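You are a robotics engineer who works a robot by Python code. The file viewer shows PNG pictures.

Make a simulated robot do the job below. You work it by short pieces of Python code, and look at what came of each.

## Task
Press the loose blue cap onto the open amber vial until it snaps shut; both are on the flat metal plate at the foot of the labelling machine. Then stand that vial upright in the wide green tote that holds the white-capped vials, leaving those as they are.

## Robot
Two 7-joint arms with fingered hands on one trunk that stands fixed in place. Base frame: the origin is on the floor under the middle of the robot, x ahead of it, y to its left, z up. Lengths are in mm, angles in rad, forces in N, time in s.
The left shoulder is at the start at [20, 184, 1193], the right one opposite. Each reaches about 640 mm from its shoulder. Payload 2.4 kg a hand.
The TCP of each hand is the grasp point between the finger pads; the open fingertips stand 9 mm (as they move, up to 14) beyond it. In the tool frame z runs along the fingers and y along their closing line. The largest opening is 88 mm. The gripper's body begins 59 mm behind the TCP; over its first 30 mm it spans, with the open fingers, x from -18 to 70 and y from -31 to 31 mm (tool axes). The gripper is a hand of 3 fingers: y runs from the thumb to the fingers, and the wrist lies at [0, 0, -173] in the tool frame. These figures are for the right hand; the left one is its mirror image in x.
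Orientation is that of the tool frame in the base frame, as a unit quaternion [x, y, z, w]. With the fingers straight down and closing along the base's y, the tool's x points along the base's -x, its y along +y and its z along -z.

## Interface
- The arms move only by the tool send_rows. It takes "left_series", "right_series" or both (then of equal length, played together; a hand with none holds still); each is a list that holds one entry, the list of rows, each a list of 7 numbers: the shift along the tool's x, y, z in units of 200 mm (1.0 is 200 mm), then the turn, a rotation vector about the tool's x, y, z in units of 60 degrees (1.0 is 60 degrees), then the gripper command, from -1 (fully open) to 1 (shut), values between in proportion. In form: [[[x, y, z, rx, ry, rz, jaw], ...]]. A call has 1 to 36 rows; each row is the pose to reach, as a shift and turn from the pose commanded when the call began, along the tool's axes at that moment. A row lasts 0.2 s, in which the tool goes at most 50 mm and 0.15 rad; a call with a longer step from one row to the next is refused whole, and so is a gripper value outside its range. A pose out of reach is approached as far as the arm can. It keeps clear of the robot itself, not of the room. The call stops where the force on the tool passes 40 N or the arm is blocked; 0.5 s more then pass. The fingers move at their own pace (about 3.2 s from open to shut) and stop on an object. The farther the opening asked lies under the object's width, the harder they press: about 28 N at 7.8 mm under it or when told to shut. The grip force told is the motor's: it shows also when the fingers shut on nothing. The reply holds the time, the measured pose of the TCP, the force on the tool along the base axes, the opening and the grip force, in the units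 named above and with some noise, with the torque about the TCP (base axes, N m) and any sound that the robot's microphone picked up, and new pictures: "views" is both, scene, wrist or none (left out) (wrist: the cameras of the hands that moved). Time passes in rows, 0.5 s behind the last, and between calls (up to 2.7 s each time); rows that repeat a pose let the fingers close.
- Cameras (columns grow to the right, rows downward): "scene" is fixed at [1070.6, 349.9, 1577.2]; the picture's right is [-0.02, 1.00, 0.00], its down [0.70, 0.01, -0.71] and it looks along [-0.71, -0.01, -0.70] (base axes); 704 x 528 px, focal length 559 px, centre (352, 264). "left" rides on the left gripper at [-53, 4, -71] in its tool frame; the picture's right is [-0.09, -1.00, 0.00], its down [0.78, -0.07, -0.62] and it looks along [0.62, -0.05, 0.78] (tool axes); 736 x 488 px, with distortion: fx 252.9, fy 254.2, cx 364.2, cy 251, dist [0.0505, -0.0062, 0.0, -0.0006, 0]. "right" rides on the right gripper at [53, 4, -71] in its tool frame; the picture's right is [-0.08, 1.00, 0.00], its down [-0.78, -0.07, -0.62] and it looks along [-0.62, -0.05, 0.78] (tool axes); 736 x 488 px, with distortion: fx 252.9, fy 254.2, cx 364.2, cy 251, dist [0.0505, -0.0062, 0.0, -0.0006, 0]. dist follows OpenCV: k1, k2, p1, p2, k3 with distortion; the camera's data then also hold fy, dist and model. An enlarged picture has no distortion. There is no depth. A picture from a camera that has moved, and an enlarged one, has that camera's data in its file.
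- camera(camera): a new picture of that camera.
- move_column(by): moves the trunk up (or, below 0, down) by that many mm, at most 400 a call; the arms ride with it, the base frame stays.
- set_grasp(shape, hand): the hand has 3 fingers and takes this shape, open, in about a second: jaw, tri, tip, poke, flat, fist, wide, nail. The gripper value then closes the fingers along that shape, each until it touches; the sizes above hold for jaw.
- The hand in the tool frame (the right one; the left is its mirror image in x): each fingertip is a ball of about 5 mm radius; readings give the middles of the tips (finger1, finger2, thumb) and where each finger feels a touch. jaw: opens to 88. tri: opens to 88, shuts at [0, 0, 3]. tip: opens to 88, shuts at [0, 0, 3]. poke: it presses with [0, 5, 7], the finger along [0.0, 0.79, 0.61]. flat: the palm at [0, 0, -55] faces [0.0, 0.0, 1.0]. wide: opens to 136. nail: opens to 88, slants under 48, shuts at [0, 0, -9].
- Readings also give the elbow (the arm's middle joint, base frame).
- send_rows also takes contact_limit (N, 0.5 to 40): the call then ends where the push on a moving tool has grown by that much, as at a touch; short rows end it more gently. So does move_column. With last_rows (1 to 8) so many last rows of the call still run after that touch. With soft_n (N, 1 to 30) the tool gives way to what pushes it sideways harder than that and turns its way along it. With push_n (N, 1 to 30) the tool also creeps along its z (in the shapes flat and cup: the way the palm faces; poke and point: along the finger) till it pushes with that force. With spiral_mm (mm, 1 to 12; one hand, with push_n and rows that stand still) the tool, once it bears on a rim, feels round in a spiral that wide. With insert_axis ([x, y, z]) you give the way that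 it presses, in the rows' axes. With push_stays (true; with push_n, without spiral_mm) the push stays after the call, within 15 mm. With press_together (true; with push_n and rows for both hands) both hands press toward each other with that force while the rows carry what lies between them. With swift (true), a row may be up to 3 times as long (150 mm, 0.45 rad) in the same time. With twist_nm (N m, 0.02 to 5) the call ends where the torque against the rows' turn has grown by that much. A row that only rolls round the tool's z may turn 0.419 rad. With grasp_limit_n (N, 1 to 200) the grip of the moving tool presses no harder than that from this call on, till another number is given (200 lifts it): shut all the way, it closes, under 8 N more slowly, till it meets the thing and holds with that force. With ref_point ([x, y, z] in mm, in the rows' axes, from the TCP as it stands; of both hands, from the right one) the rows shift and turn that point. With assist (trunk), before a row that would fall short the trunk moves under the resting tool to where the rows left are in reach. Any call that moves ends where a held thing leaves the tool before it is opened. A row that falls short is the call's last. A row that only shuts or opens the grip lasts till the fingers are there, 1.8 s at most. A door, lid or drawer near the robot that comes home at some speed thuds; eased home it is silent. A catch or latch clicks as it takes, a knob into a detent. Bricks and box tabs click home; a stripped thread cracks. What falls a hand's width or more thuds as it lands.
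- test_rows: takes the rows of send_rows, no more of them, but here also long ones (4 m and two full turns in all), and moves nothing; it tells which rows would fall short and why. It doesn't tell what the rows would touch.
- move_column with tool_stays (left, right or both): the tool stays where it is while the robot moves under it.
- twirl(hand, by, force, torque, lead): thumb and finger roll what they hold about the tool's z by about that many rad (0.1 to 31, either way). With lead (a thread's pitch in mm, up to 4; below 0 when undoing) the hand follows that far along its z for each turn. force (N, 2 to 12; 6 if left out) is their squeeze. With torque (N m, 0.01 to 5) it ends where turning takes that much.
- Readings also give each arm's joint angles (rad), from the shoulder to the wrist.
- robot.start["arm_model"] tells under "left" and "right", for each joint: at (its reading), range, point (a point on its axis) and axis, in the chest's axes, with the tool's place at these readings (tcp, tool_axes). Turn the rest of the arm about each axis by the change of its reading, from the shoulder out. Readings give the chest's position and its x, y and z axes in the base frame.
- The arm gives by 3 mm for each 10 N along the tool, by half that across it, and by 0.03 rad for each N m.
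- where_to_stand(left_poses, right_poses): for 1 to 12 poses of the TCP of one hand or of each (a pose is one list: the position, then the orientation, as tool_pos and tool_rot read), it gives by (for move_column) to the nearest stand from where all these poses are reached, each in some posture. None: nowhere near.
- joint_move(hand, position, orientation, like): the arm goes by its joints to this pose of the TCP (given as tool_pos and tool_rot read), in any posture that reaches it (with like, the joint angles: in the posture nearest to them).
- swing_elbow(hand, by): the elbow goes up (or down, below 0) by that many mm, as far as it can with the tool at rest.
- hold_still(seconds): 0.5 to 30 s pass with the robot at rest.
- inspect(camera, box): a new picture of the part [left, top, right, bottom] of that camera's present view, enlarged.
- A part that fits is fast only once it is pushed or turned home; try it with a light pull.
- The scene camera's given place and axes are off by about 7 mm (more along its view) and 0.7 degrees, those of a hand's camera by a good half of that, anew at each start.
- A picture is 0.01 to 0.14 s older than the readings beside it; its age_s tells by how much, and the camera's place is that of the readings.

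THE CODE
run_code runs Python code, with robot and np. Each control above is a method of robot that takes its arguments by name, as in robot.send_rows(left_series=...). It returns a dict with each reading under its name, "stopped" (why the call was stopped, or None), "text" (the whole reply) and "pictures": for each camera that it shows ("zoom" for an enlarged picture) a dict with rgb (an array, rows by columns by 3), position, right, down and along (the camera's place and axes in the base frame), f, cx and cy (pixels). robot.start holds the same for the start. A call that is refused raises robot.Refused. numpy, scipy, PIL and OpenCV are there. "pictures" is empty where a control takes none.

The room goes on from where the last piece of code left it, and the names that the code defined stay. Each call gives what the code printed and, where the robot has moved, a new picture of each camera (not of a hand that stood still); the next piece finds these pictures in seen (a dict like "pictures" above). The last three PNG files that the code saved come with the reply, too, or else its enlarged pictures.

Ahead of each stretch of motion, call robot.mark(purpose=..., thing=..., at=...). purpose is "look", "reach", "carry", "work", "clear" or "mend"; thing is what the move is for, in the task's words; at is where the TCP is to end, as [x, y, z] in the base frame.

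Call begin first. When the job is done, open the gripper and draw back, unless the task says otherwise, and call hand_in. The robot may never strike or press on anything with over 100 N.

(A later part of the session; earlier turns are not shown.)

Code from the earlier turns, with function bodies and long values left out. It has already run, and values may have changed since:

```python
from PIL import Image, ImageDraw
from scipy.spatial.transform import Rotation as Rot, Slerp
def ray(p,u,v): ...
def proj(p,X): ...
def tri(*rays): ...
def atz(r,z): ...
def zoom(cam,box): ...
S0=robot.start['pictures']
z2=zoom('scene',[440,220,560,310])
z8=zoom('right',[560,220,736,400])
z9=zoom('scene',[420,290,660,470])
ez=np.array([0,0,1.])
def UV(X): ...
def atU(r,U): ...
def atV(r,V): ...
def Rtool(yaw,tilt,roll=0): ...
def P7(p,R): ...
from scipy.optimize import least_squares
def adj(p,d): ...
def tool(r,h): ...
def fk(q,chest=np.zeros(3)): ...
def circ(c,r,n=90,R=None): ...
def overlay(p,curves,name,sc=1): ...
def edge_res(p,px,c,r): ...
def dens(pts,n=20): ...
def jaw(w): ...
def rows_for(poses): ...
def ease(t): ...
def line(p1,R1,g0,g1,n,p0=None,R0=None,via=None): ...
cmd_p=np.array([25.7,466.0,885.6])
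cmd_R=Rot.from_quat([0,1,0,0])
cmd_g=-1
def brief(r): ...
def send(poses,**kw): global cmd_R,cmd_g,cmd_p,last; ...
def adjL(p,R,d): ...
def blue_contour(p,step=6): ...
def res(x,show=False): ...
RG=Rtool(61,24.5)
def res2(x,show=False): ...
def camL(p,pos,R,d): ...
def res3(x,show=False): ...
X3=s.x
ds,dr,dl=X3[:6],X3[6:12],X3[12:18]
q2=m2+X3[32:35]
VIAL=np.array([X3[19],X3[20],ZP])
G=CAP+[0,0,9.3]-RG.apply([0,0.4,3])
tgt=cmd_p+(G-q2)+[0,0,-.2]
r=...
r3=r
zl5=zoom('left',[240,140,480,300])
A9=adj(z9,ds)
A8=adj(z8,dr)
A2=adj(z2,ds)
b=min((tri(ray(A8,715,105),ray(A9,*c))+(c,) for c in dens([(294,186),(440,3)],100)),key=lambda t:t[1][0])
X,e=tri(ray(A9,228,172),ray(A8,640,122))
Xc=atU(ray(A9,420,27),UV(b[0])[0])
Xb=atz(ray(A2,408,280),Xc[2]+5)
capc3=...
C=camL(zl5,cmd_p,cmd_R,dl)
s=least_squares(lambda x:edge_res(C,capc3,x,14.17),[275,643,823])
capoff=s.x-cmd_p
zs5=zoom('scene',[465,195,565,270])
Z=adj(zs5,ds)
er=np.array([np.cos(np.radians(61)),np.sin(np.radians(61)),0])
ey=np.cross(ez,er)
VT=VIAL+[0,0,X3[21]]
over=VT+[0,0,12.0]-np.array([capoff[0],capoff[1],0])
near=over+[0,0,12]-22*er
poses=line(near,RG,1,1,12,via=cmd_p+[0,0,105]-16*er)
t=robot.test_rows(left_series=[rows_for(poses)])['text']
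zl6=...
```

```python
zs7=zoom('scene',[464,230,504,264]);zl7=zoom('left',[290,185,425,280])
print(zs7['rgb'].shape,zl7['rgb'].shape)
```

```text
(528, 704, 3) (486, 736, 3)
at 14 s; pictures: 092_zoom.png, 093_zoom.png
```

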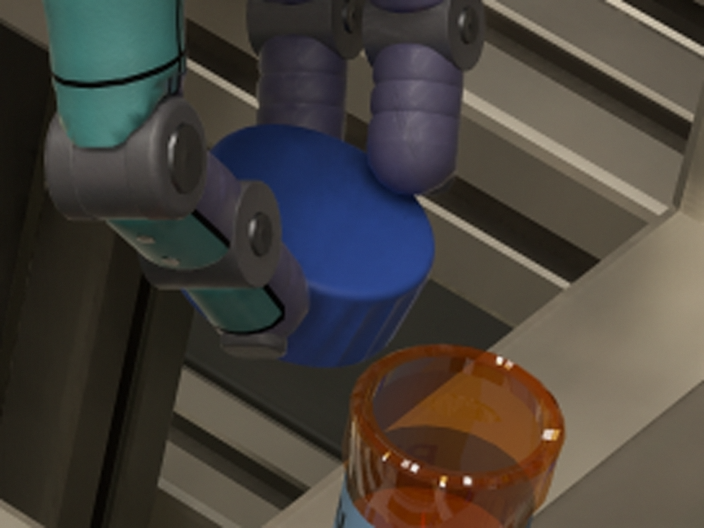

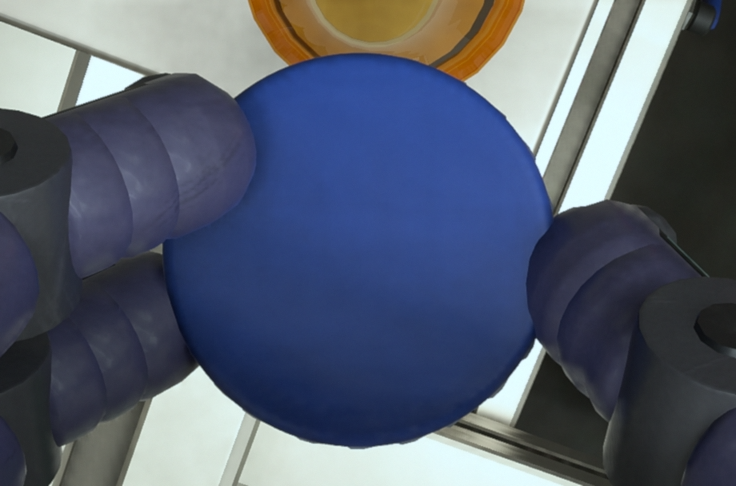

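```python
def Rn(a,b): # lean of the axis toward +er by a, toward +ey by b (deg)
    return Rot.from_rotvec(np.radians(a)*ey-np.radians(b)*er)
def pl_res(p,px,c,n,r):
    o=[]
    for q in px:
        oo,d=ray(p,*q);X=oo+d*((c-oo)@n)/(d@n);o.append(np.linalg.norm(X-c)-r)
    return o
st=[(213,147),(240,129),(275,124),(320,133),(360,151),(424,210),(434,243)]
sf=[(420,277),(390,294),(350,297),(315,290)]
sb=[(186,303),(290,360),(335,366),(370,359)]
lt=[(240,94),(290,66),(355,53),(420,64),(480,98),(525,150),(550,205),(530,335),(490,392),(430,430),(360,445),(290,434),(225,395),(180,330),(163,250)]
svt=[(351,400),(375,362),(435,344),(500,355),(545,388),(565,430),(545,470),(475,488),(410,473),(365,440)]
lvt=[(284,135),(295,92),(325,60),(368,46),(412,57),(445,90),(458,135),(448,177),(425,205),(295,180)]
def fitcap(S,C,st,sf,sb,lt,x0):
    def f(x):
        c=x[:3];n=Rn(x[3],x[4]).apply(ez);r=x[5];h=x[6];e=x[7:10]
        return np.array(pl_res(S,st,c+e-.3*n,n,r-.2)+pl_res(S,sf,c+e-.3*n,n,r-.3)+pl_res(S,sb,c+e-h*n,n,r)+pl_res(C,lt,c-.7*n,n,r)+list(e*.2)+[(r-14.2)*1,(h-11)*.3])
    s=least_squares(f,x0);print('cap',s.x,np.round(s.fun,1));return s.x
S=adj(zs7,ds);C=camL(zl7,cmd_p,cmd_R,dl)
xc=fitcap(S,C,st,sf,sb,lt,[*cmd_p,10,0,14.2,11,0,0,0]);print(xc[:3]-cmd_p)
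C6=camL(zl6,cmd_p,cmd_R,dl)
s=least_squares(lambda x:edge_res(S,svt,x[:3]+xc[7:10],x[3])+edge_res(C6,lvt,x[:3],x[3]),[*VT,12]);print('vial',s.x,np.round(s.fun,1),VT);xv4=s.x
Rc=Rn(xc[3],xc[4]);n=Rc.apply(ez)
overlay(S,[circ(xc[:3]+xc[7:],xc[5],R=Rc),circ(xc[:3]+xc[7:]-n*xc[6],xc[5],R=Rc),circ(xv4[:3]+xc[7:],xv4[3])],'o.png')
```

```text
cap [320.691 568.843 914.735  11.188   4.987  14.287  11.232  -0.299   0.295   0.596] [-0.2  0.1  0.2  0.  -0.1  0.   0.  -0.   0.   0.  -0.   0.3 -0.4 -0.   0.2 -0.1 -0.   0.  -0.  -0.  -0.   0.2 -0.2 -0.  -0.1 -0.   0.1  0.1 -0.
 -0.1 -0.1  0.1  0.1  0.1  0.1]
[-0.857  2.508 -3.207]
vial [331.995 587.047 893.257  12.21 ] [ 0.1 -0.  -0.   0.1 -0.3 -0.1  0.1 -0.1 -0.1  0.1  0.1  0.1  0.   0.1  0.1  0.1  0.1  0.  -0.2  0.1] [331.877 586.993 893.942]
at 14 s; pictures: o.png
```

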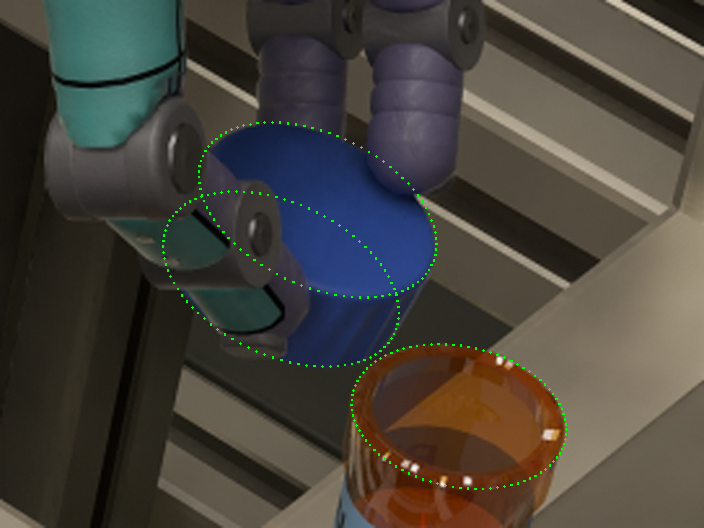

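```python
Rfix=Rc.inv();R5=Rfix*cmd_R;off=Rfix.apply(xc[:3]-cmd_p)
RIM=xv4[:3].copy()
tgt=RIM+[0,0,11.2+3]-off
poses=line(tgt,R5,1,1,7,via=tgt+[0,0,7])
t=robot.test_rows(left_series=[rows_for(poses)])['text'];print(t)
robot.mark(purpose='carry',thing='loose blue cap',at=[float(a) for a in tgt])
r5=send(poses);cmd5=cmd_p.copy()
zs8=zoom('scene',[470,238,510,272]);zl8=zoom('left',[290,185,425,280])
```

```text
every row is in reach
left fingertips at the last pose, as now bent (base frame): [[324.0, 598.0, 914.0], [315.0, 589.0, 904.0], [347.0, 577.0, 907.0]]
time: 15.7
left_tool_pos: [333.2, 583.1, 909.2]
left_tool_rot: [-0.475, 0.824, 0.193, 0.24]
left_force: [-0.5, -0.4, -0.3]
left_wrist_torque: [0.02, -0.01, 0.02]
left_gripper_width: 21.7
left_finger_force: 8.1
left_shape: jaw
left_fingertips: [[-7.5, 13.5, 3.7], [7.8, 17.4, 3.7], [-0.1, -16.4, 2.3]]
left_touch: [[-5.2, 14.6, 8.1], [6.1, 13.1, 4.3], [-0.1, -13.7, 3.2]]
left_joint angles: [1.901, 0.284, -1.513, 1.105, 1.353, -0.965, 1.194]
left_elbow: [233.1, 276.5, 1039.6]
left joints allow a turn about the tool's z of: [5.236, -1.745]
trunk travel left (down, up): [-182.0, 648.0]
chest position: [0.3, -0.3, 968.5]
err [ 0.402 -0.817 -0.876] [-0.034  0.262  0.109]
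at 16 s; pictures: scene, left, 096_zoom.png, 097_zoom.png
```

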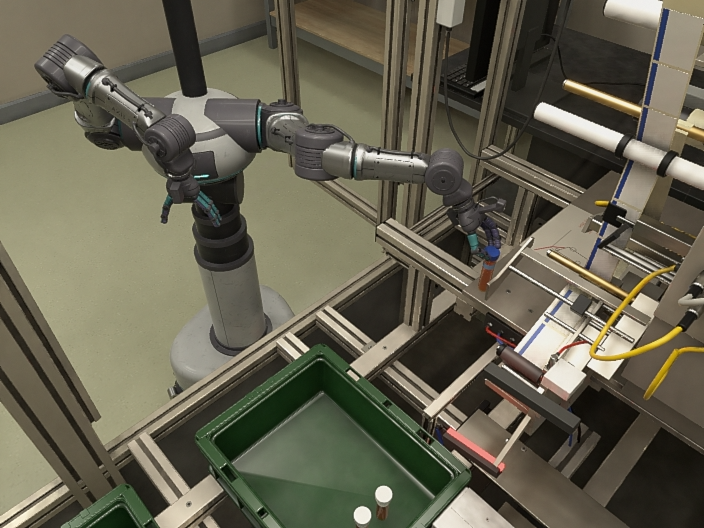

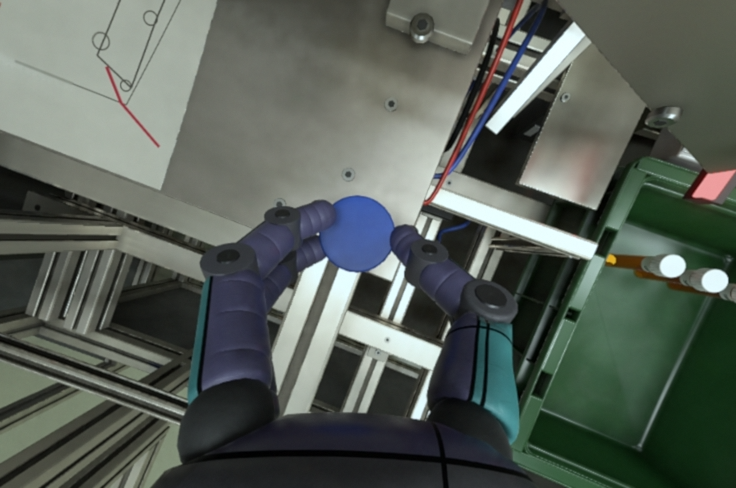

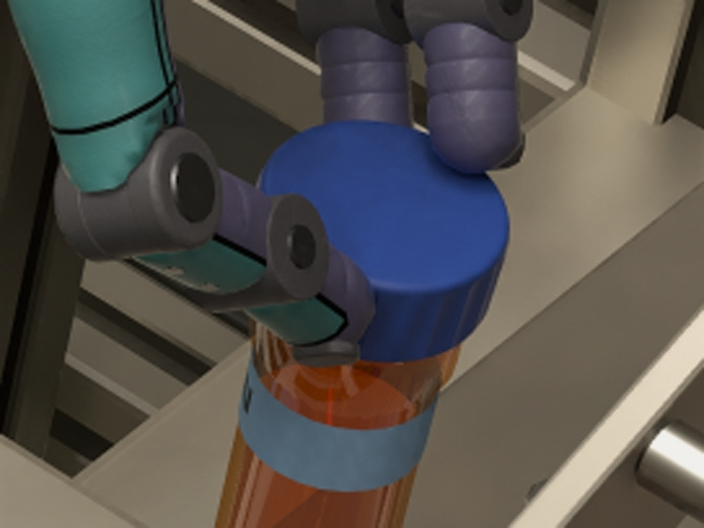

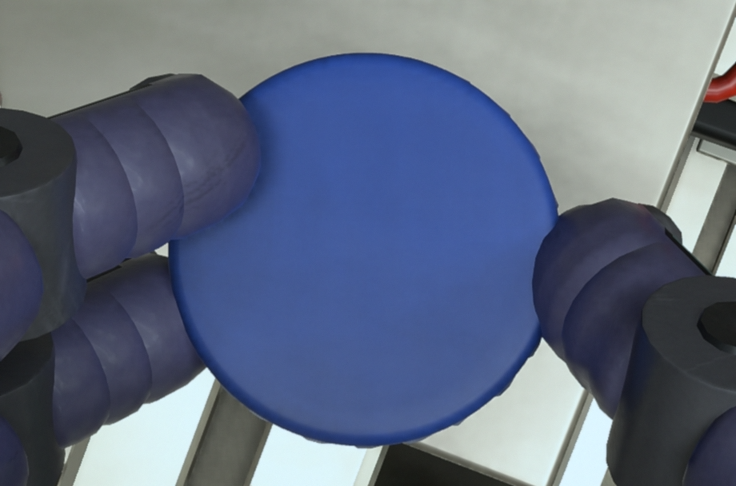

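```python
L5=seen['left']
st=[(259,178),(276,148),(310,128),(365,120),(420,130),(490,178),(508,212)]
sf=[(498,262),(465,286),(420,293),(380,288)]
sb=[(365,360),(400,362),(440,352),(470,331)]
lt=[(243,95),(295,65),(360,52),(425,63),(485,97),(530,150),(556,205),(536,335),(495,392),(435,430),(365,445),(295,434),(230,395),(186,330),(168,250)]
S=adj(zs8,ds);C=camL(zl8,cmd_p,cmd_R,dl)
xc5=fitcap(S,C,st,sf,sb,lt,[*cmd_p,0,0,14.2,11,0,0,0]);print(xc5[:3]-cmd_p)
print('scene-frame cap - rim',xc5[:3]+xc5[7:]-(xv4[:3]+xc[7:]),' hand-frame',xc5[:3]-RIM)
Rc5=Rn(xc5[3],xc5[4]);n=Rc5.apply(ez)
overlay(S,[circ(xc5[:3]+xc5[7:],xc5[5],R=Rc5),circ(xc5[:3]+xc5[7:]-n*xc5[6],xc5[5],R=Rc5),circ(xv4[:3]+xc[7:],xv4[3])],'o.png')
zl9=zoom('left',[280,90,460,210]);Image.fromarray(zl9['rgb']).save('o2.png')
print('screw in view 4',atz(ray(C6,87,46),812))
```

```text
cap [332.454 587.097 907.302   4.042   0.028  14.355  11.122  -0.41    0.012   0.648] [ 0.3  0.  -0.2 -0.1  0.2  0.1  0.1  0.2  0.2  0.  -0.2  0.1  0.1 -0.2 -0.3 -0.   0.   0.1  0.  -0.1 -0.1  0.2 -0.1 -0.  -0.   0.   0.1  0.1 -0.1
 -0.1 -0.1  0.   0.1  0.2  0. ]
[-0.344  3.18  -2.774]
scene-frame cap - rim [ 0.348 -0.234 14.097]  hand-frame [ 0.459  0.049 14.045]
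screw in view 4 [283.158 634.494 812.   ]
at 16 s; pictures: o.png, o2.png
```

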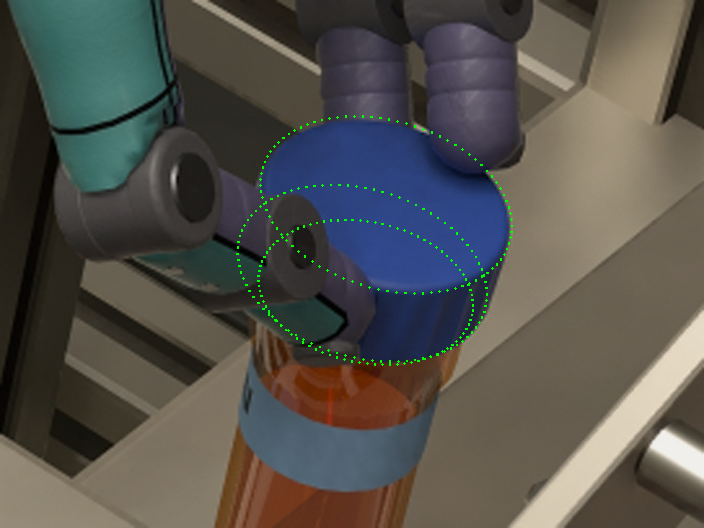

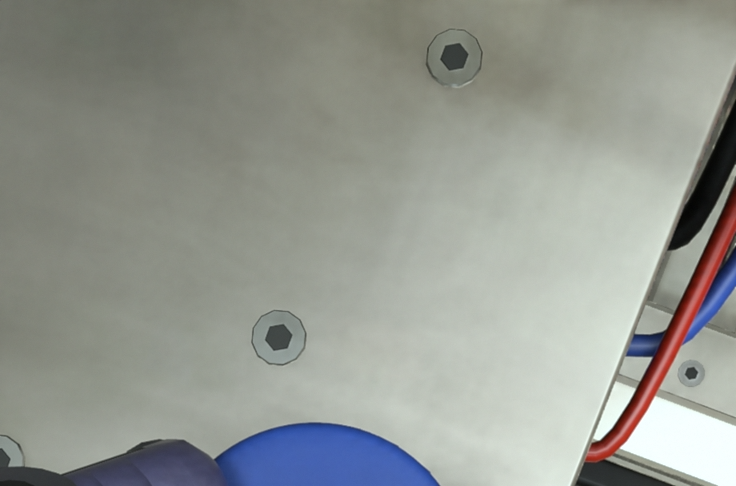

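```python
Rfix=Rn(3.2,0).inv();R6=Rfix*cmd_R;off=Rfix.apply(xc5[:3]-cmd_p)
top0=RIM+[0,0.1,11.1]-off   # TCP with cap's lower edge at the rim
robot.mark(purpose='work',thing='blue cap onto the open amber vial',at=[float(a) for a in top0-[0,0,9]])
r=send(line(top0+[0,0,1.8],R6,1,1,2)+[(top0+[0,0,z],R6,1) for z in np.arange(0.8,-9.3,-1)],contact_limit=4);r6=r
print(tool(r,'left')[0]-top0)
zs9=zoom('scene',[462,240,522,296]);zl10=zoom('left',[290,185,425,280])
```

```text
time: 18.8
left_tool_pos: [334.2, 583.5, 898.1]
left_tool_rot: [-0.472, 0.815, 0.207, 0.265]
left_force: [-0.2, 0.0, 1.4]
left_wrist_torque: [0.01, 0.01, 0.02]
left_gripper_width: 21.6
left_finger_force: 7.7
left_shape: jaw
left_fingertips: [[-7.5, 13.5, 3.7], [7.8, 17.4, 3.7], [-0.1, -16.4, 2.3]]
left_touch: [[-5.0, 14.2, 7.2], [5.8, 14.1, 4.0], [0.2, -13.5, 3.0]]
left_joint angles: [1.887, 0.243, -1.466, 1.21, 1.421, -0.853, 1.112]
left_elbow: [237.4, 266.3, 1035.0]
left joints allow a turn about the tool's z of: [5.411, -1.92]
trunk travel left (down, up): [-182.0, 648.0]
chest position: [0.2, -0.5, 968.5]
heard: snap
err [ 1.934 -0.335  0.319] [0.129 0.027 0.156]
[ 1.934 -0.335 -8.881]
at 19 s; pictures: scene, left, 101_zoom.png, 102_zoom.png
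```

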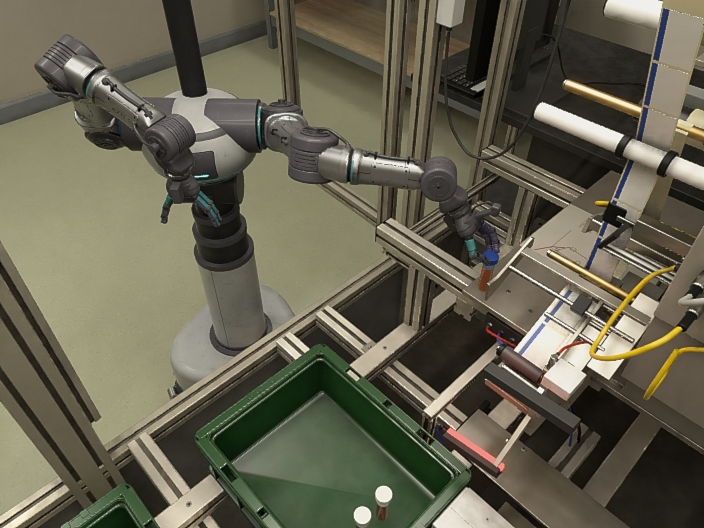

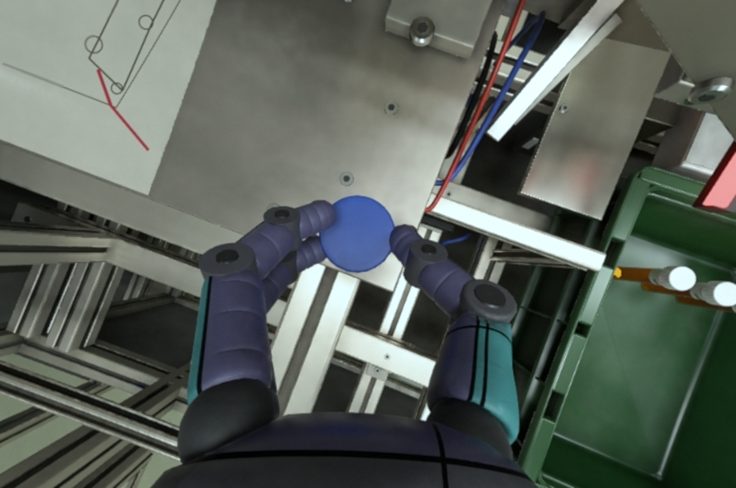

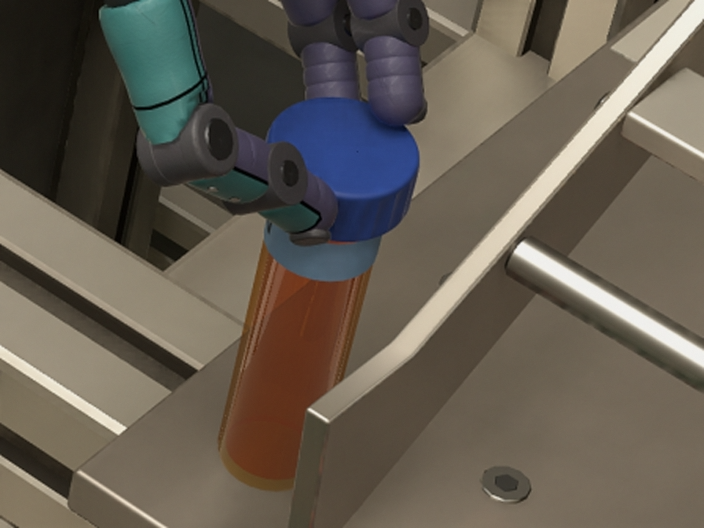

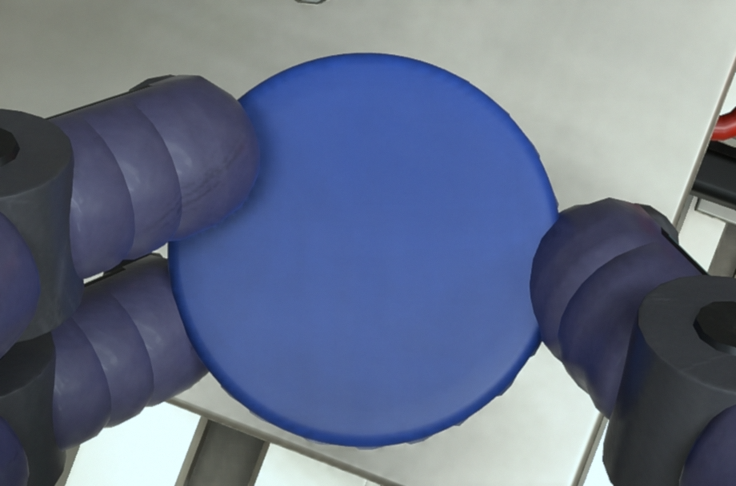

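```python
seat=cmd_p.copy()
r=send([(seat+[0,0,-z],R6,1) for z in (0.8,1.6,2.2)],contact_limit=9);r7=r
zs10=zoom('scene',[462,240,522,296]);zl11=zoom('left',[290,185,425,280])
```

```text
time: 19.8
left_tool_pos: [334.0, 583.3, 897.8]
left_tool_rot: [-0.47, 0.816, 0.207, 0.265]
left_force: [0.2, 0.6, 6.4]
left_wrist_torque: [0.06, 0.02, 0.0]
left_gripper_width: 21.4
left_finger_force: 12.4
left_shape: jaw
left_fingertips: [[-8.5, 15.2, 3.1], [7.8, 17.4, 3.7], [0.0, -16.3, 2.7]]
left_touch: [[-4.9, 13.4, 8.7], [6.3, 14.2, 3.0], [-0.2, -12.4, 2.7]]
left_joint angles: [1.885, 0.243, -1.463, 1.213, 1.422, -0.848, 1.11]
left_elbow: [238.1, 266.0, 1034.5]
left joints allow a turn about the tool's z of: [5.411, -1.92]
trunk travel left (down, up): [-182.0, 648.0]
chest position: [0.0, -0.8, 968.5]
err [ 1.734 -0.535  2.219] [ 0.166  0.104 -0.085]
at 20 s; pictures: scene, 105_zoom.png, 106_zoom.png
```

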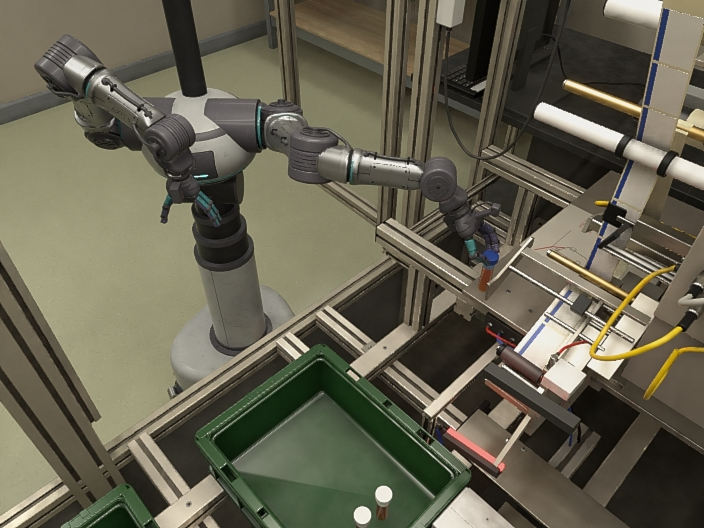

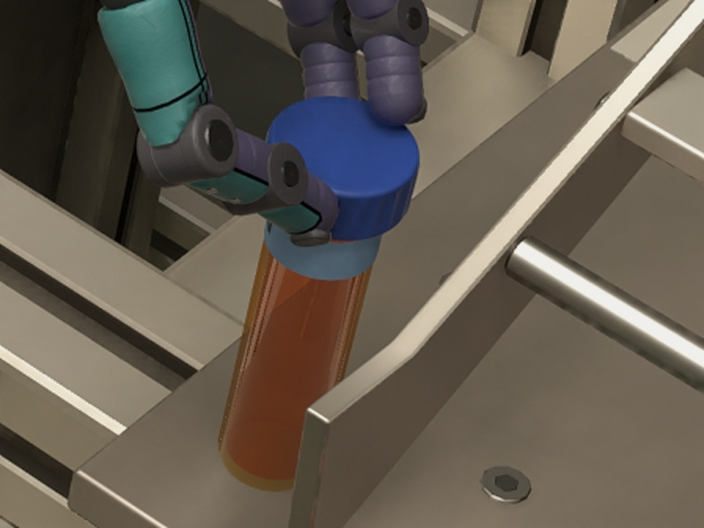

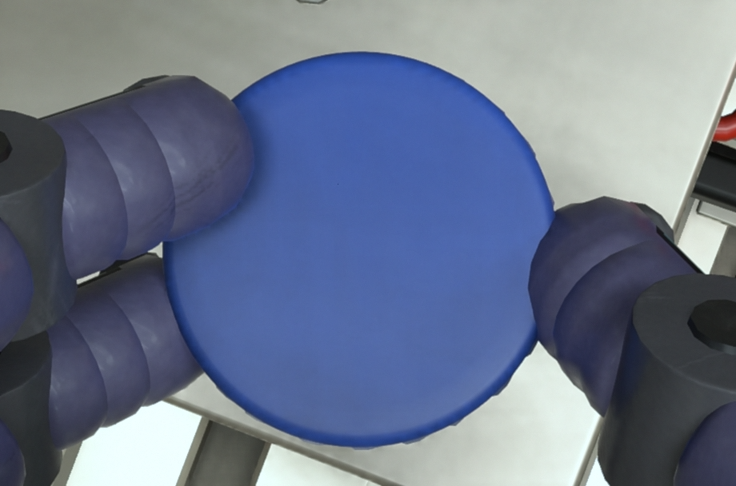

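```python
CT=RIM+[0,0,11.1-8.8]
R7=Rtool(54,23)
G7=CT+[0,0,-5.7]-R7.apply([0,0.4,3])
poses=[(seat+[0,0,.3],R6,1),(seat+[0,0,.3],R6,jaw(39))]+line(G7,R7,jaw(39),jaw(39),5,seat+[0,0,.3],R6)
t=robot.test_rows(left_series=[rows_for(poses)])['text'];print(t,G7)
robot.mark(purpose='reach',thing='capped amber vial',at=[float(a) for a in G7])
r8=send(poses)
zs11=zoom('scene',[462,240,522,296]);zl12=zoom('left',[270,170,450,290])
```

```text
every row is in reach
left fingertips at the last pose, as now bent (base frame): [[325.0, 602.0, 893.0], [314.0, 591.0, 887.0], [345.0, 577.0, 890.0]] [331.63  585.864 892.619]
time: 22.5
left_tool_pos: [332.0, 586.7, 893.1]
left_tool_rot: [-0.444, 0.874, 0.09, 0.177]
left_force: [0.7, 0.5, 0.4]
left_wrist_torque: [0.02, -0.01, -0.02]
left_gripper_width: 39.7
left_finger_force: 0.0
left_shape: jaw
left_fingertips: [[-8.1, 24.7, 2.7], [7.8, 24.8, 3.4], [-0.5, -25.2, 3.2]]
left_joint angles: [1.936, 0.541, -1.449, 0.721, 1.257, -1.223, 1.244]
left_elbow: [200.8, 330.9, 1033.7]
left joints allow a turn about the tool's z of: [4.363, -1.745]
trunk travel left (down, up): [-182.0, 648.0]
chest position: [0.2, -0.2, 968.5]
err [0.37  0.836 0.481] [-0.075  0.065 -0.136]
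at 23 s; pictures: scene, left, 110_zoom.png, 111_zoom.png
```

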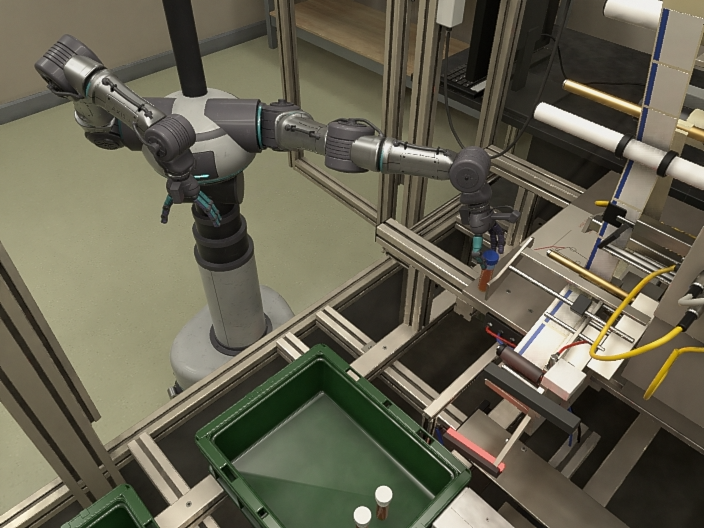

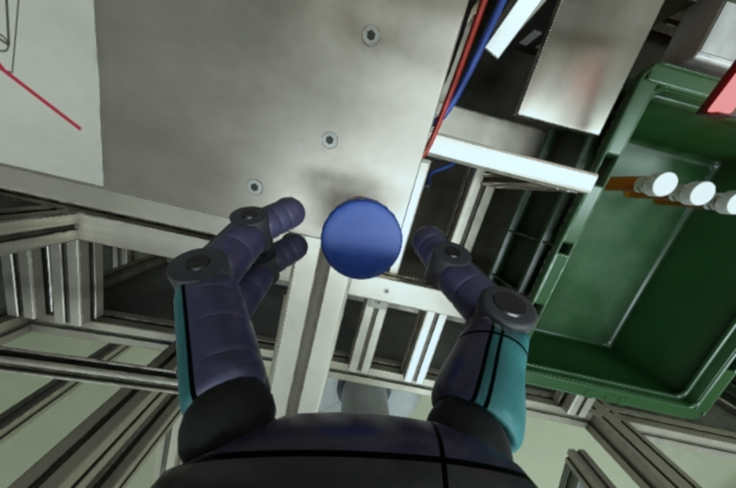

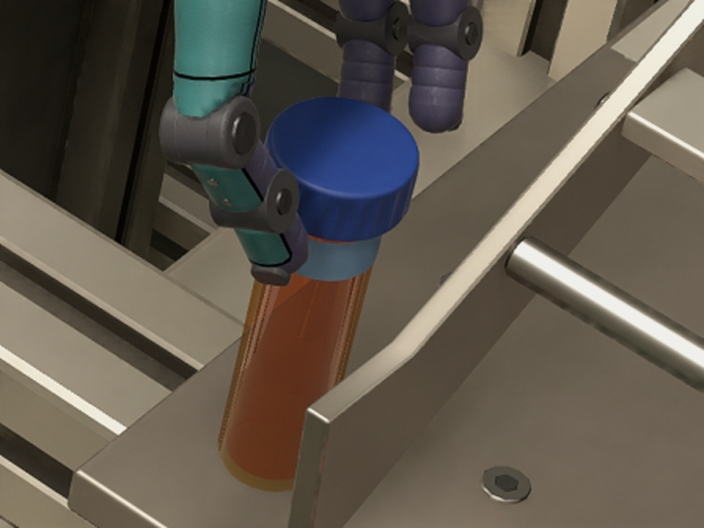

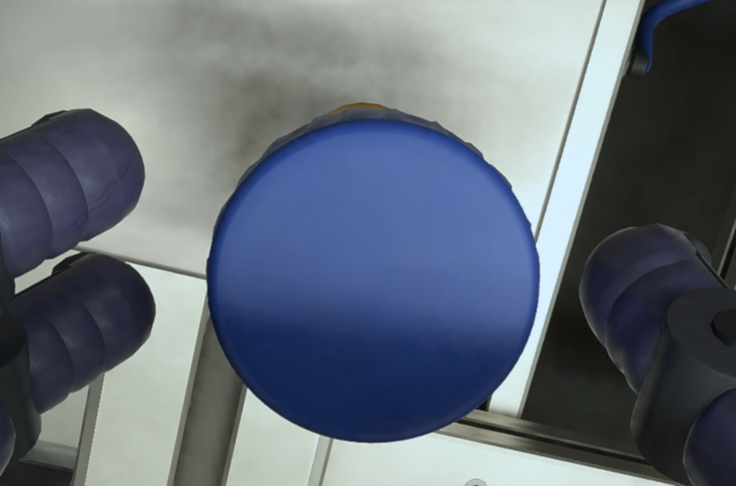

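```python
L8=seen['left']
C=camL(zl12,cmd_p,cmd_R,dl)
cc=[(375,121),(310,133),(255,170),(218,225),(209,290),(228,360),(290,422),(372,442),(460,420),(515,365),(539,280),(518,205),(450,137)]
s=least_squares(lambda x:edge_res(C,cc,x,14.17),CT);print(s.x,np.round(s.fun,1),CT)
top=s.x+[0,0,.5];print('wanted shift',top+[0,0,-5.7]-R7.apply([0,0.4,3])-cmd_p)
S=adj(zs11,ds);print('finger1 scene',proj(S,cmd_p+R7.apply([-8,24.8,3])),'cap top',proj(S,CT+xc[7:]))
zt=zoom('scene',[190,330,480,528]);ztl=zoom('left',[500,60,736,430]);ztr=zoom('right',[390,150,680,370])
```

```text
[332.387 586.202 896.26 ] [-0.   0.  -0.   0.1 -0.1  0.   0.  -0.1  0.1  0.  -0.  -0.1  0.1] [331.995 587.047 895.557]
wanted shift [ 0.392 -0.846  1.203]
finger1 scene [[432.419 109.749]] cap top [[343.608 149.461]]
at 23 s; pictures: 113_zoom.png, 114_zoom.png, 115_zoom.png
```

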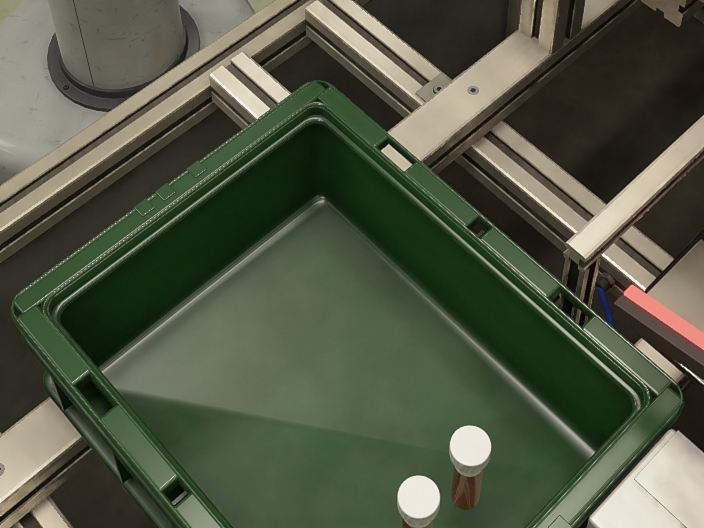

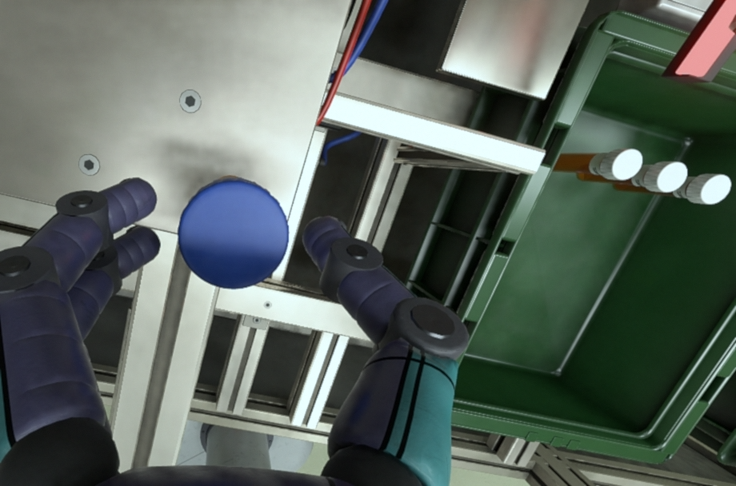

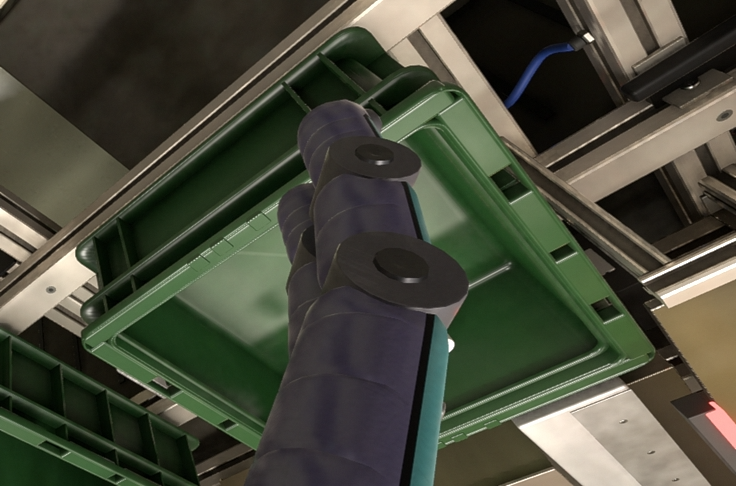

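```python
ST=adj(zt,ds);CL=camL(ztl,cmd_p,cmd_R,dl)
for nm,a,b in [('cap1',(471,444),(627,164)),('cap2',(419,495),(672,176)),('bar end',(585,260),(539,174)),('corner3',(680,396),(607,15)),('corner2',(14,308),(665,462))]:
    X,e=tri(ray(ST,*a),ray(CL,*b));print(nm,X,UV(X),e)
for px in [(322,200),(592,458),(105,372),(465,500)]:
    X=atz(ray(ST,*px),574);print('floor',X,UV(X))
for px in [(318,123),(636,408),(58,310)]:
    X=atz(ray(ST,*px),680);print('rim in',X,UV(X))
g=cmd_p+[.2,-.8,.4]
r=send([(g,R7,jaw(35)),(g,R7,1),(g,R7,1)],grasp_limit_n=12)
if 22<r['left_gripper_width']<29:
    robot.mark(purpose='carry',thing='capped amber vial',at=[520,285,655])
    r9=send(line(g+[0,0,6],R7,1,1,3))
zs12=zoom('scene',[462,240,522,296]);zl13=zoom('left',[270,170,450,290])
```

```text
cap1 [661.329 399.89  657.586] [ 750.395 -184.865  657.586] [0.1, 0.1]
cap2 [696.844 364.84  657.611] [ 750.724 -234.763  657.611] [0.5, 0.5]
bar end [546.233 473.245 713.685] [720.88  -51.61  713.685] [9.0, 9.0]
corner3 [640.291 540.965 691.967] [835.274 -70.234 691.967] [0.4, 0.4]
corner2 [585.959  74.508 693.745] [ 467.021 -361.651  693.745] [1.3, 1.3]
floor [415.047 280.625 574.   ] [491.914 -95.05  574.   ]
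floor [632.863 494.229 574.   ] [796.974 -98.029 574.   ]
floor [574.465 121.119 574.   ] [ 491.852 -320.564  574.   ]
floor [665.702 399.252 574.   ] [ 753.036 -188.409  574.   ]
rim in [411.683 280.358 680.   ] [489.347 -92.861 680.   ]
rim in [643.664 511.893 680.   ] [817.102 -93.176 680.   ]
rim in [580.535 103.21  680.   ] [ 483.481 -337.52   680.   ]
time: 24.6
left_tool_pos: [332.1, 585.6, 892.8]
left_tool_rot: [-0.445, 0.873, 0.092, 0.178]
left_force: [0.0, -0.2, 0.8]
left_mean force: [0.06, -0.23, 0.27]
left_wrist_torque: [-0.01, 0.04, -0.02]
left_gripper_width: 24.0
left_finger_force: 9.2
left_shape: jaw
left_fingertips: [[-7.1, 14.8, 2.8], [8.9, 15.0, 3.1], [-0.1, -17.7, 2.3]]
left_touch: [[-6.0, 11.9, 2.1], [6.6, 12.1, 4.6], [0.1, -15.1, 2.4]]
left_joint angles: [1.939, 0.534, -1.449, 0.731, 1.257, -1.222, 1.241]
left_elbow: [199.7, 330.1, 1032.3]
left joints allow a turn about the tool's z of: [4.363, -1.745]
trunk travel left (down, up): [-182.0, 648.0]
chest position: [0.2, -0.3, 968.5]
err [ 0.27   0.536 -0.219] [0.166 0.036 0.045]
time: 25.9
left_tool_pos: [332.3, 585.4, 898.9]
left_tool_rot: [-0.445, 0.873, 0.09, 0.178]
left_force: [1.0, -0.2, 0.7]
left_wrist_torque: [-0.02, 0.0, -0.03]
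left_gripper_width: 23.3
left_finger_force: 11.9
left_shape: jaw
left_fingertips: [[-7.1, 14.8, 2.8], [8.9, 15.0, 3.1], [-0.1, -17.7, 2.3]]
left_touch: [[-6.4, 12.2, 1.7], [6.0, 12.4, 3.5], [0.1, -15.0, 2.7]]
left_joint angles: [1.951, 0.538, -1.457, 0.717, 1.248, -1.234, 1.251]
left_elbow: [198.1, 328.3, 1035.8]
left joints allow a turn about the tool's z of: [4.363, -1.745]
trunk travel left (down, up): [-182.0, 648.0]
chest position: [0.3, -0.4, 968.5]
err [ 0.47   0.336 -0.119] [-0.034 -0.066  0.004]
at 26 s; pictures: scene, left, 118_zoom.png, 119_zoom.png
```

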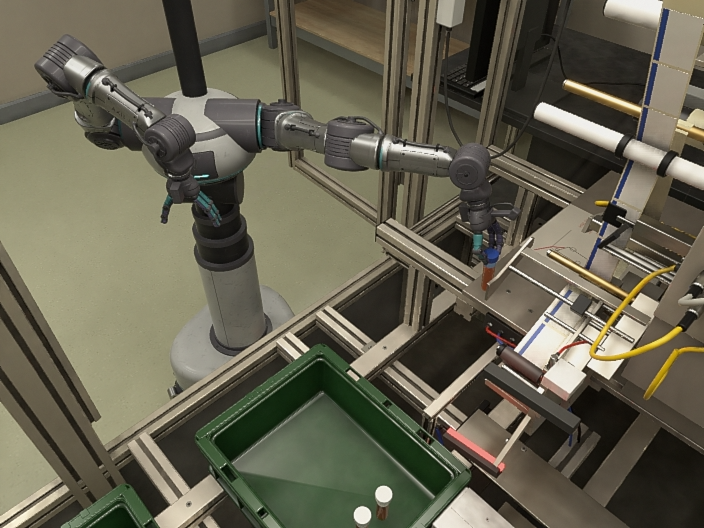

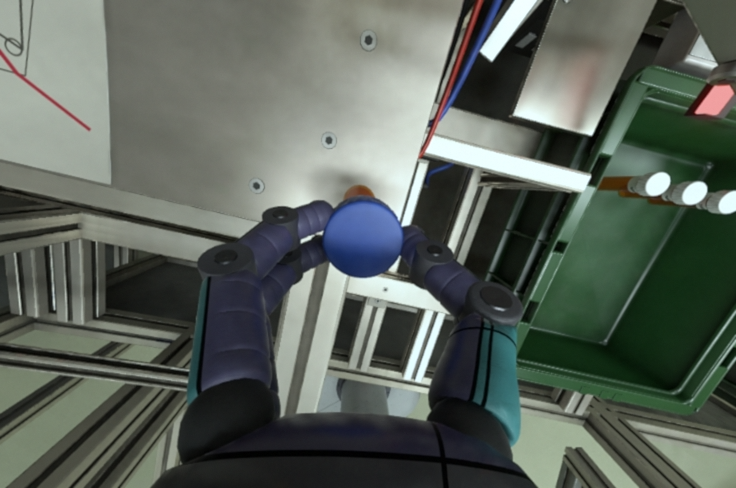

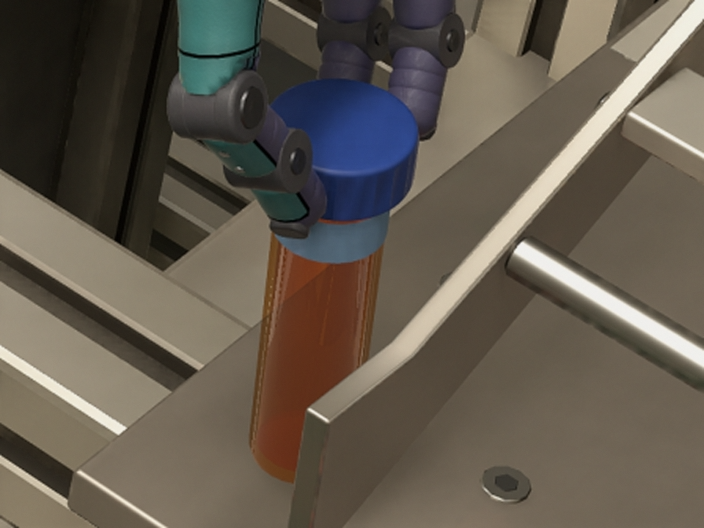

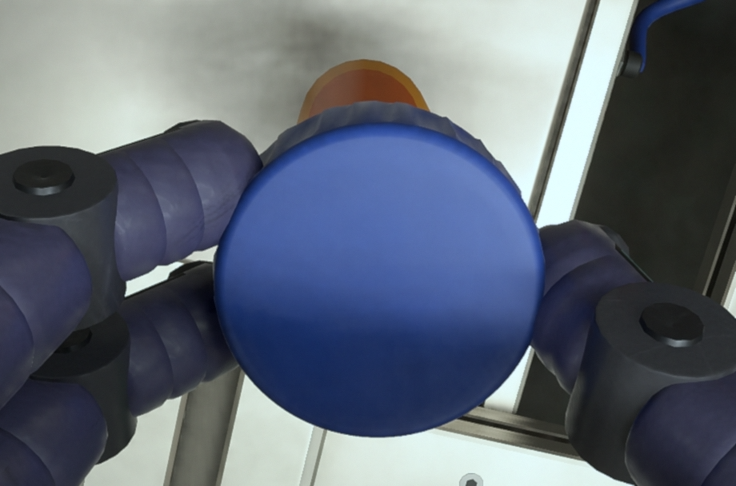

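```python
def line_res(p,px,c,n,r):
    o=[]
    for q in px:
        oo,d=ray(p,*q);m=np.cross(d,n);o.append(abs((c-oo)@m)/np.linalg.norm(m)-r)
    return o
C=camL(zl13,cmd_p,cmd_R,dl);S=adj(zs12,ds)
cc=[(380,123),(315,136),(260,172),(224,225),(215,285),(234,355),(295,417),(378,437),(462,416),(520,360),(545,280),(524,205),(455,139)]
lb=[(300,118),(315,82),(340,64),(365,59),(395,67),(418,87),(429,108)]
sl=[(271,240),(262,340),(252,430),(382,255),(372,335)]
sbm=[(252,455),(268,474),(295,483)]
def f(x):
    c=x[:3];n=Rn(x[3],x[4]).apply(ez);e=xc[7:]
    return np.array(pl_res(C,cc,c-.5*n,n,14.17)+pl_res(C,lb,c-83.4*n,n,x[5])+line_res(S,sl,c+e,n,x[5])+pl_res(S,sbm,c+e-83.4*n,n,x[5]))
s=least_squares(f,[*CT,-5,0,10]);xv9=s.x;print(s.x,np.round(s.fun,1))
n9=Rn(xv9[3],xv9[4]).apply(ez)
n_t=cmd_R.inv().apply(n9);bot_t=cmd_R.inv().apply(xv9[:3]-83.4*n9-cmd_p);print(n_t,bot_t)
RP=Rot.from_euler('z',20-54,degrees=True)*Rn(xv9[3],xv9[4]).inv()*cmd_R
SPOT=np.array([511,272,574.])
PT=SPOT-RP.apply(bot_t);print(PT,UV(SPOT),np.linalg.norm((PT+RP.apply([0,0,-173])-[20,184,0])[:2]))
poses=line(PT+[0,0,175],RP,1,1,16,via=[365,480,950])
print(robot.test_rows(left_series=[rows_for(poses)])['text'])
print([np.round(UV(p+R.apply(bot_t))) for p,R,g in poses])
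```

```text
[332.904 584.982 902.081  -5.217   0.233  10.213] [ 0.   0.   0.1  0.1  0.   0.1  0.4  0.3  0.4  0.2  0.2  0.   0.1  0.3 -0.1 -0.4 -0.4 -0.5 -0.2  0.2 -0.  -0.4 -0.5  0.5  0.6 -0.1  0.4  0.4]
[-0.306 -0.007 -0.952] [23.768 -0.33  76.811]
[509.903 272.554 654.395] [ 553.665 -168.999  574.   ] 445.61488146139976
every row is in reach
left fingertips at the last pose, as now bent (base frame): [[513.0, 290.0, 829.0], [499.0, 284.0, 824.0], [517.0, 256.0, 827.0]]
[array([655., 178., 820.]), array([652., 171., 823.]), array([646., 160., 827.]), array([640., 145., 831.]), array([632., 126., 833.]), array([623., 102., 834.]), array([613.,  74., 832.]), array([604.,  43., 827.]), array([594.,   9., 819.]), array([585., -26., 808.]), array([576., -61., 796.]), array([569., -95., 783.]), array([ 563., -124.,  770.]), array([ 558., -148.,  759.]), array([ 555., -163.,  752.]), array([ 554., -169.,  749.])]
at 26 s; pictures: scene
```

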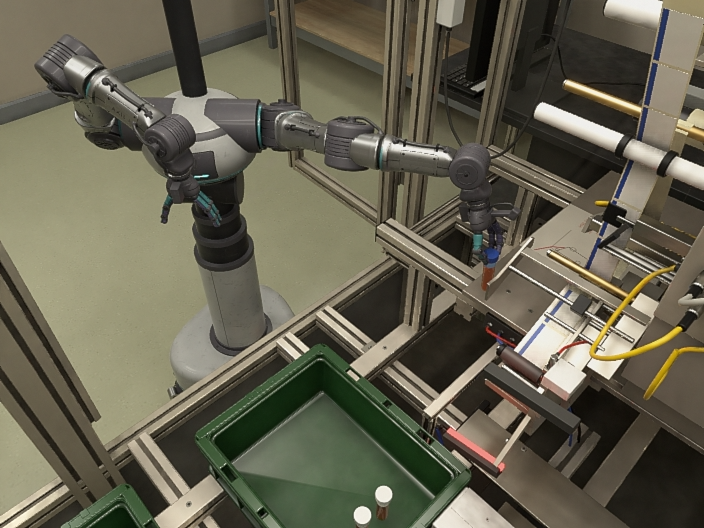

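```python
robot.mark(purpose='carry',thing='capped amber vial',at=[float(a) for a in PT])
r10=send(poses)
u,v=proj(adj(S0['scene'],ds),cmd_p-[0,0,35])[0]
zs13=zoom('scene',[int(u-50),int(v-40),int(u+50),int(v+40)]);zl14=zoom('left',[270,170,450,290])
```

```text
time: 29.4
left_tool_pos: [509.6, 273.0, 827.7]
left_tool_rot: [-0.172, 0.973, 0.026, 0.154]
left_force: [-0.1, -0.2, 0.8]
left_wrist_torque: [-0.01, 0.0, 0.01]
left_gripper_width: 23.1
left_finger_force: 12.0
left_shape: jaw
left_fingertips: [[-7.1, 14.8, 2.8], [8.9, 15.0, 3.1], [-0.1, -17.7, 2.3]]
left_touch: [[-7.2, 11.6, 2.2], [5.5, 12.4, 3.5], [-0.5, -14.7, 2.0]]
left_joint angles: [1.749, -0.185, -1.236, 0.763, 1.297, -1.189, 1.37]
left_elbow: [257.6, 166.3, 1002.0]
left joints allow a turn about the tool's z of: [4.363, -1.571]
trunk travel left (down, up): [-182.0, 648.0]
chest position: [0.3, -0.5, 968.6]
err [-0.303  0.446 -1.695] [ 0.309 -0.068  0.01 ]
at 29 s; pictures: scene, left, 124_zoom.png, 125_zoom.png
```

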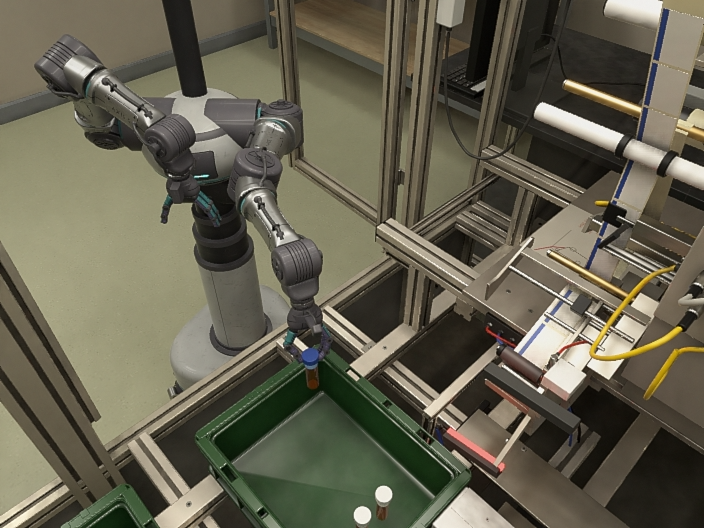

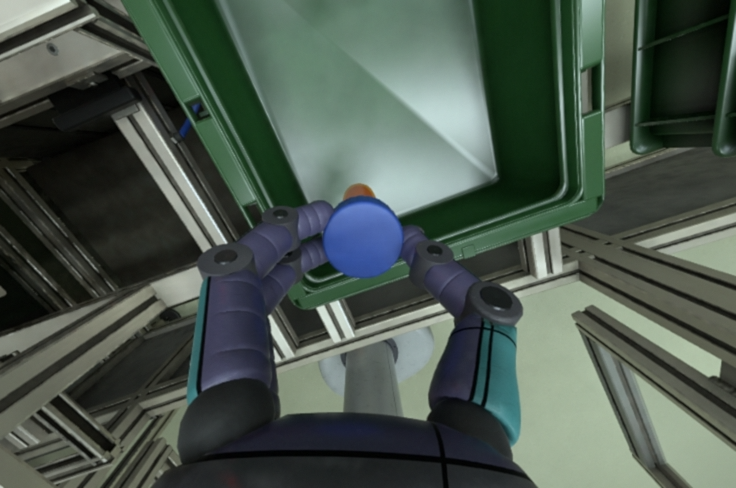

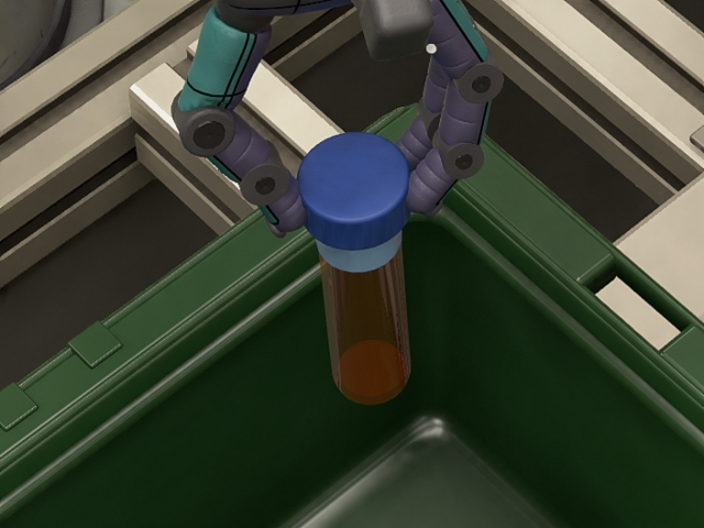

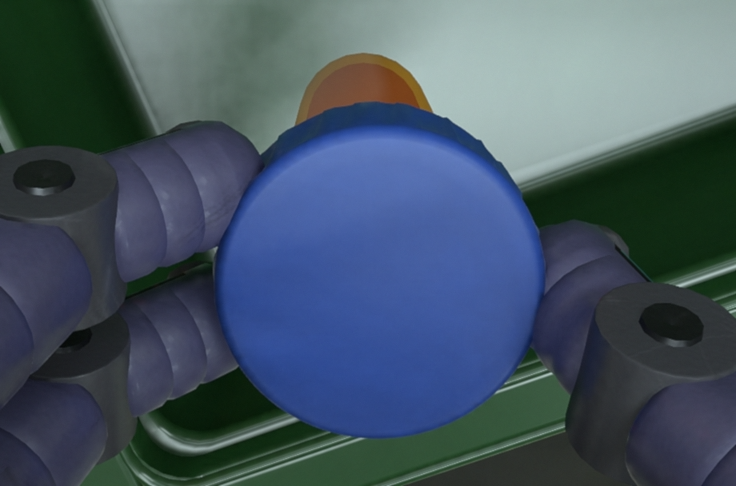

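```python
L10=camL(seen['left'],cmd_p,cmd_R,dl)
X,e=tri(ray(L10,498,179),ray(CL,557,373));print('floor corner',UV(X),e)
for px in [(300,309),(601,212)]:print('rim',UV(atz(ray(L10,*px),692)))
assert 562<X[2]<588
r=robot.move_column(by=-150);brief(r);r11=r
cmd_p=cmd_p+[0,0,r['chest position'][2]-968.55]
u,v=proj(adj(S0['scene'],ds),cmd_p-[0,0,35])[0]
bx=[int(u-50),int(v-35),int(u+50),int(v+45)]
zs14=zoom('scene',bx);zl15=zoom('left',[270,170,450,290])
```

```text
floor corner [ 487.229 -342.058  571.736] [1.6, 1.6]
rim [461.055 -70.441 692.   ]
rim [ 457.86  -365.377  692.   ]
time: 31.8
left_tool_pos: [511.1, 273.8, 678.3]
left_tool_rot: [-0.172, 0.973, 0.026, 0.154]
left_force: [0.4, 0.1, -0.6]
left_wrist_torque: [0.0, 0.01, 0.02]
left_gripper_width: 23.1
left_finger_force: 11.9
left_shape: jaw
left_fingertips: [[-7.1, 14.8, 2.8], [8.9, 15.0, 3.1], [-0.1, -17.7, 2.3]]
left_touch: [[-7.2, 12.5, 2.2], [5.3, 11.6, 4.2], [-0.4, -15.0, 1.6]]
left_joint angles: [1.73, -0.197, -1.293, 0.777, 1.356, -1.208, 1.358]
left_elbow: [262.0, 162.8, 850.6]
trunk travel left (down, up): [-32.0, 798.0]
chest position: [-0.2, 0.0, 817.8]
at 32 s; pictures: scene, right, left, 128_zoom.png, 129_zoom.png
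```

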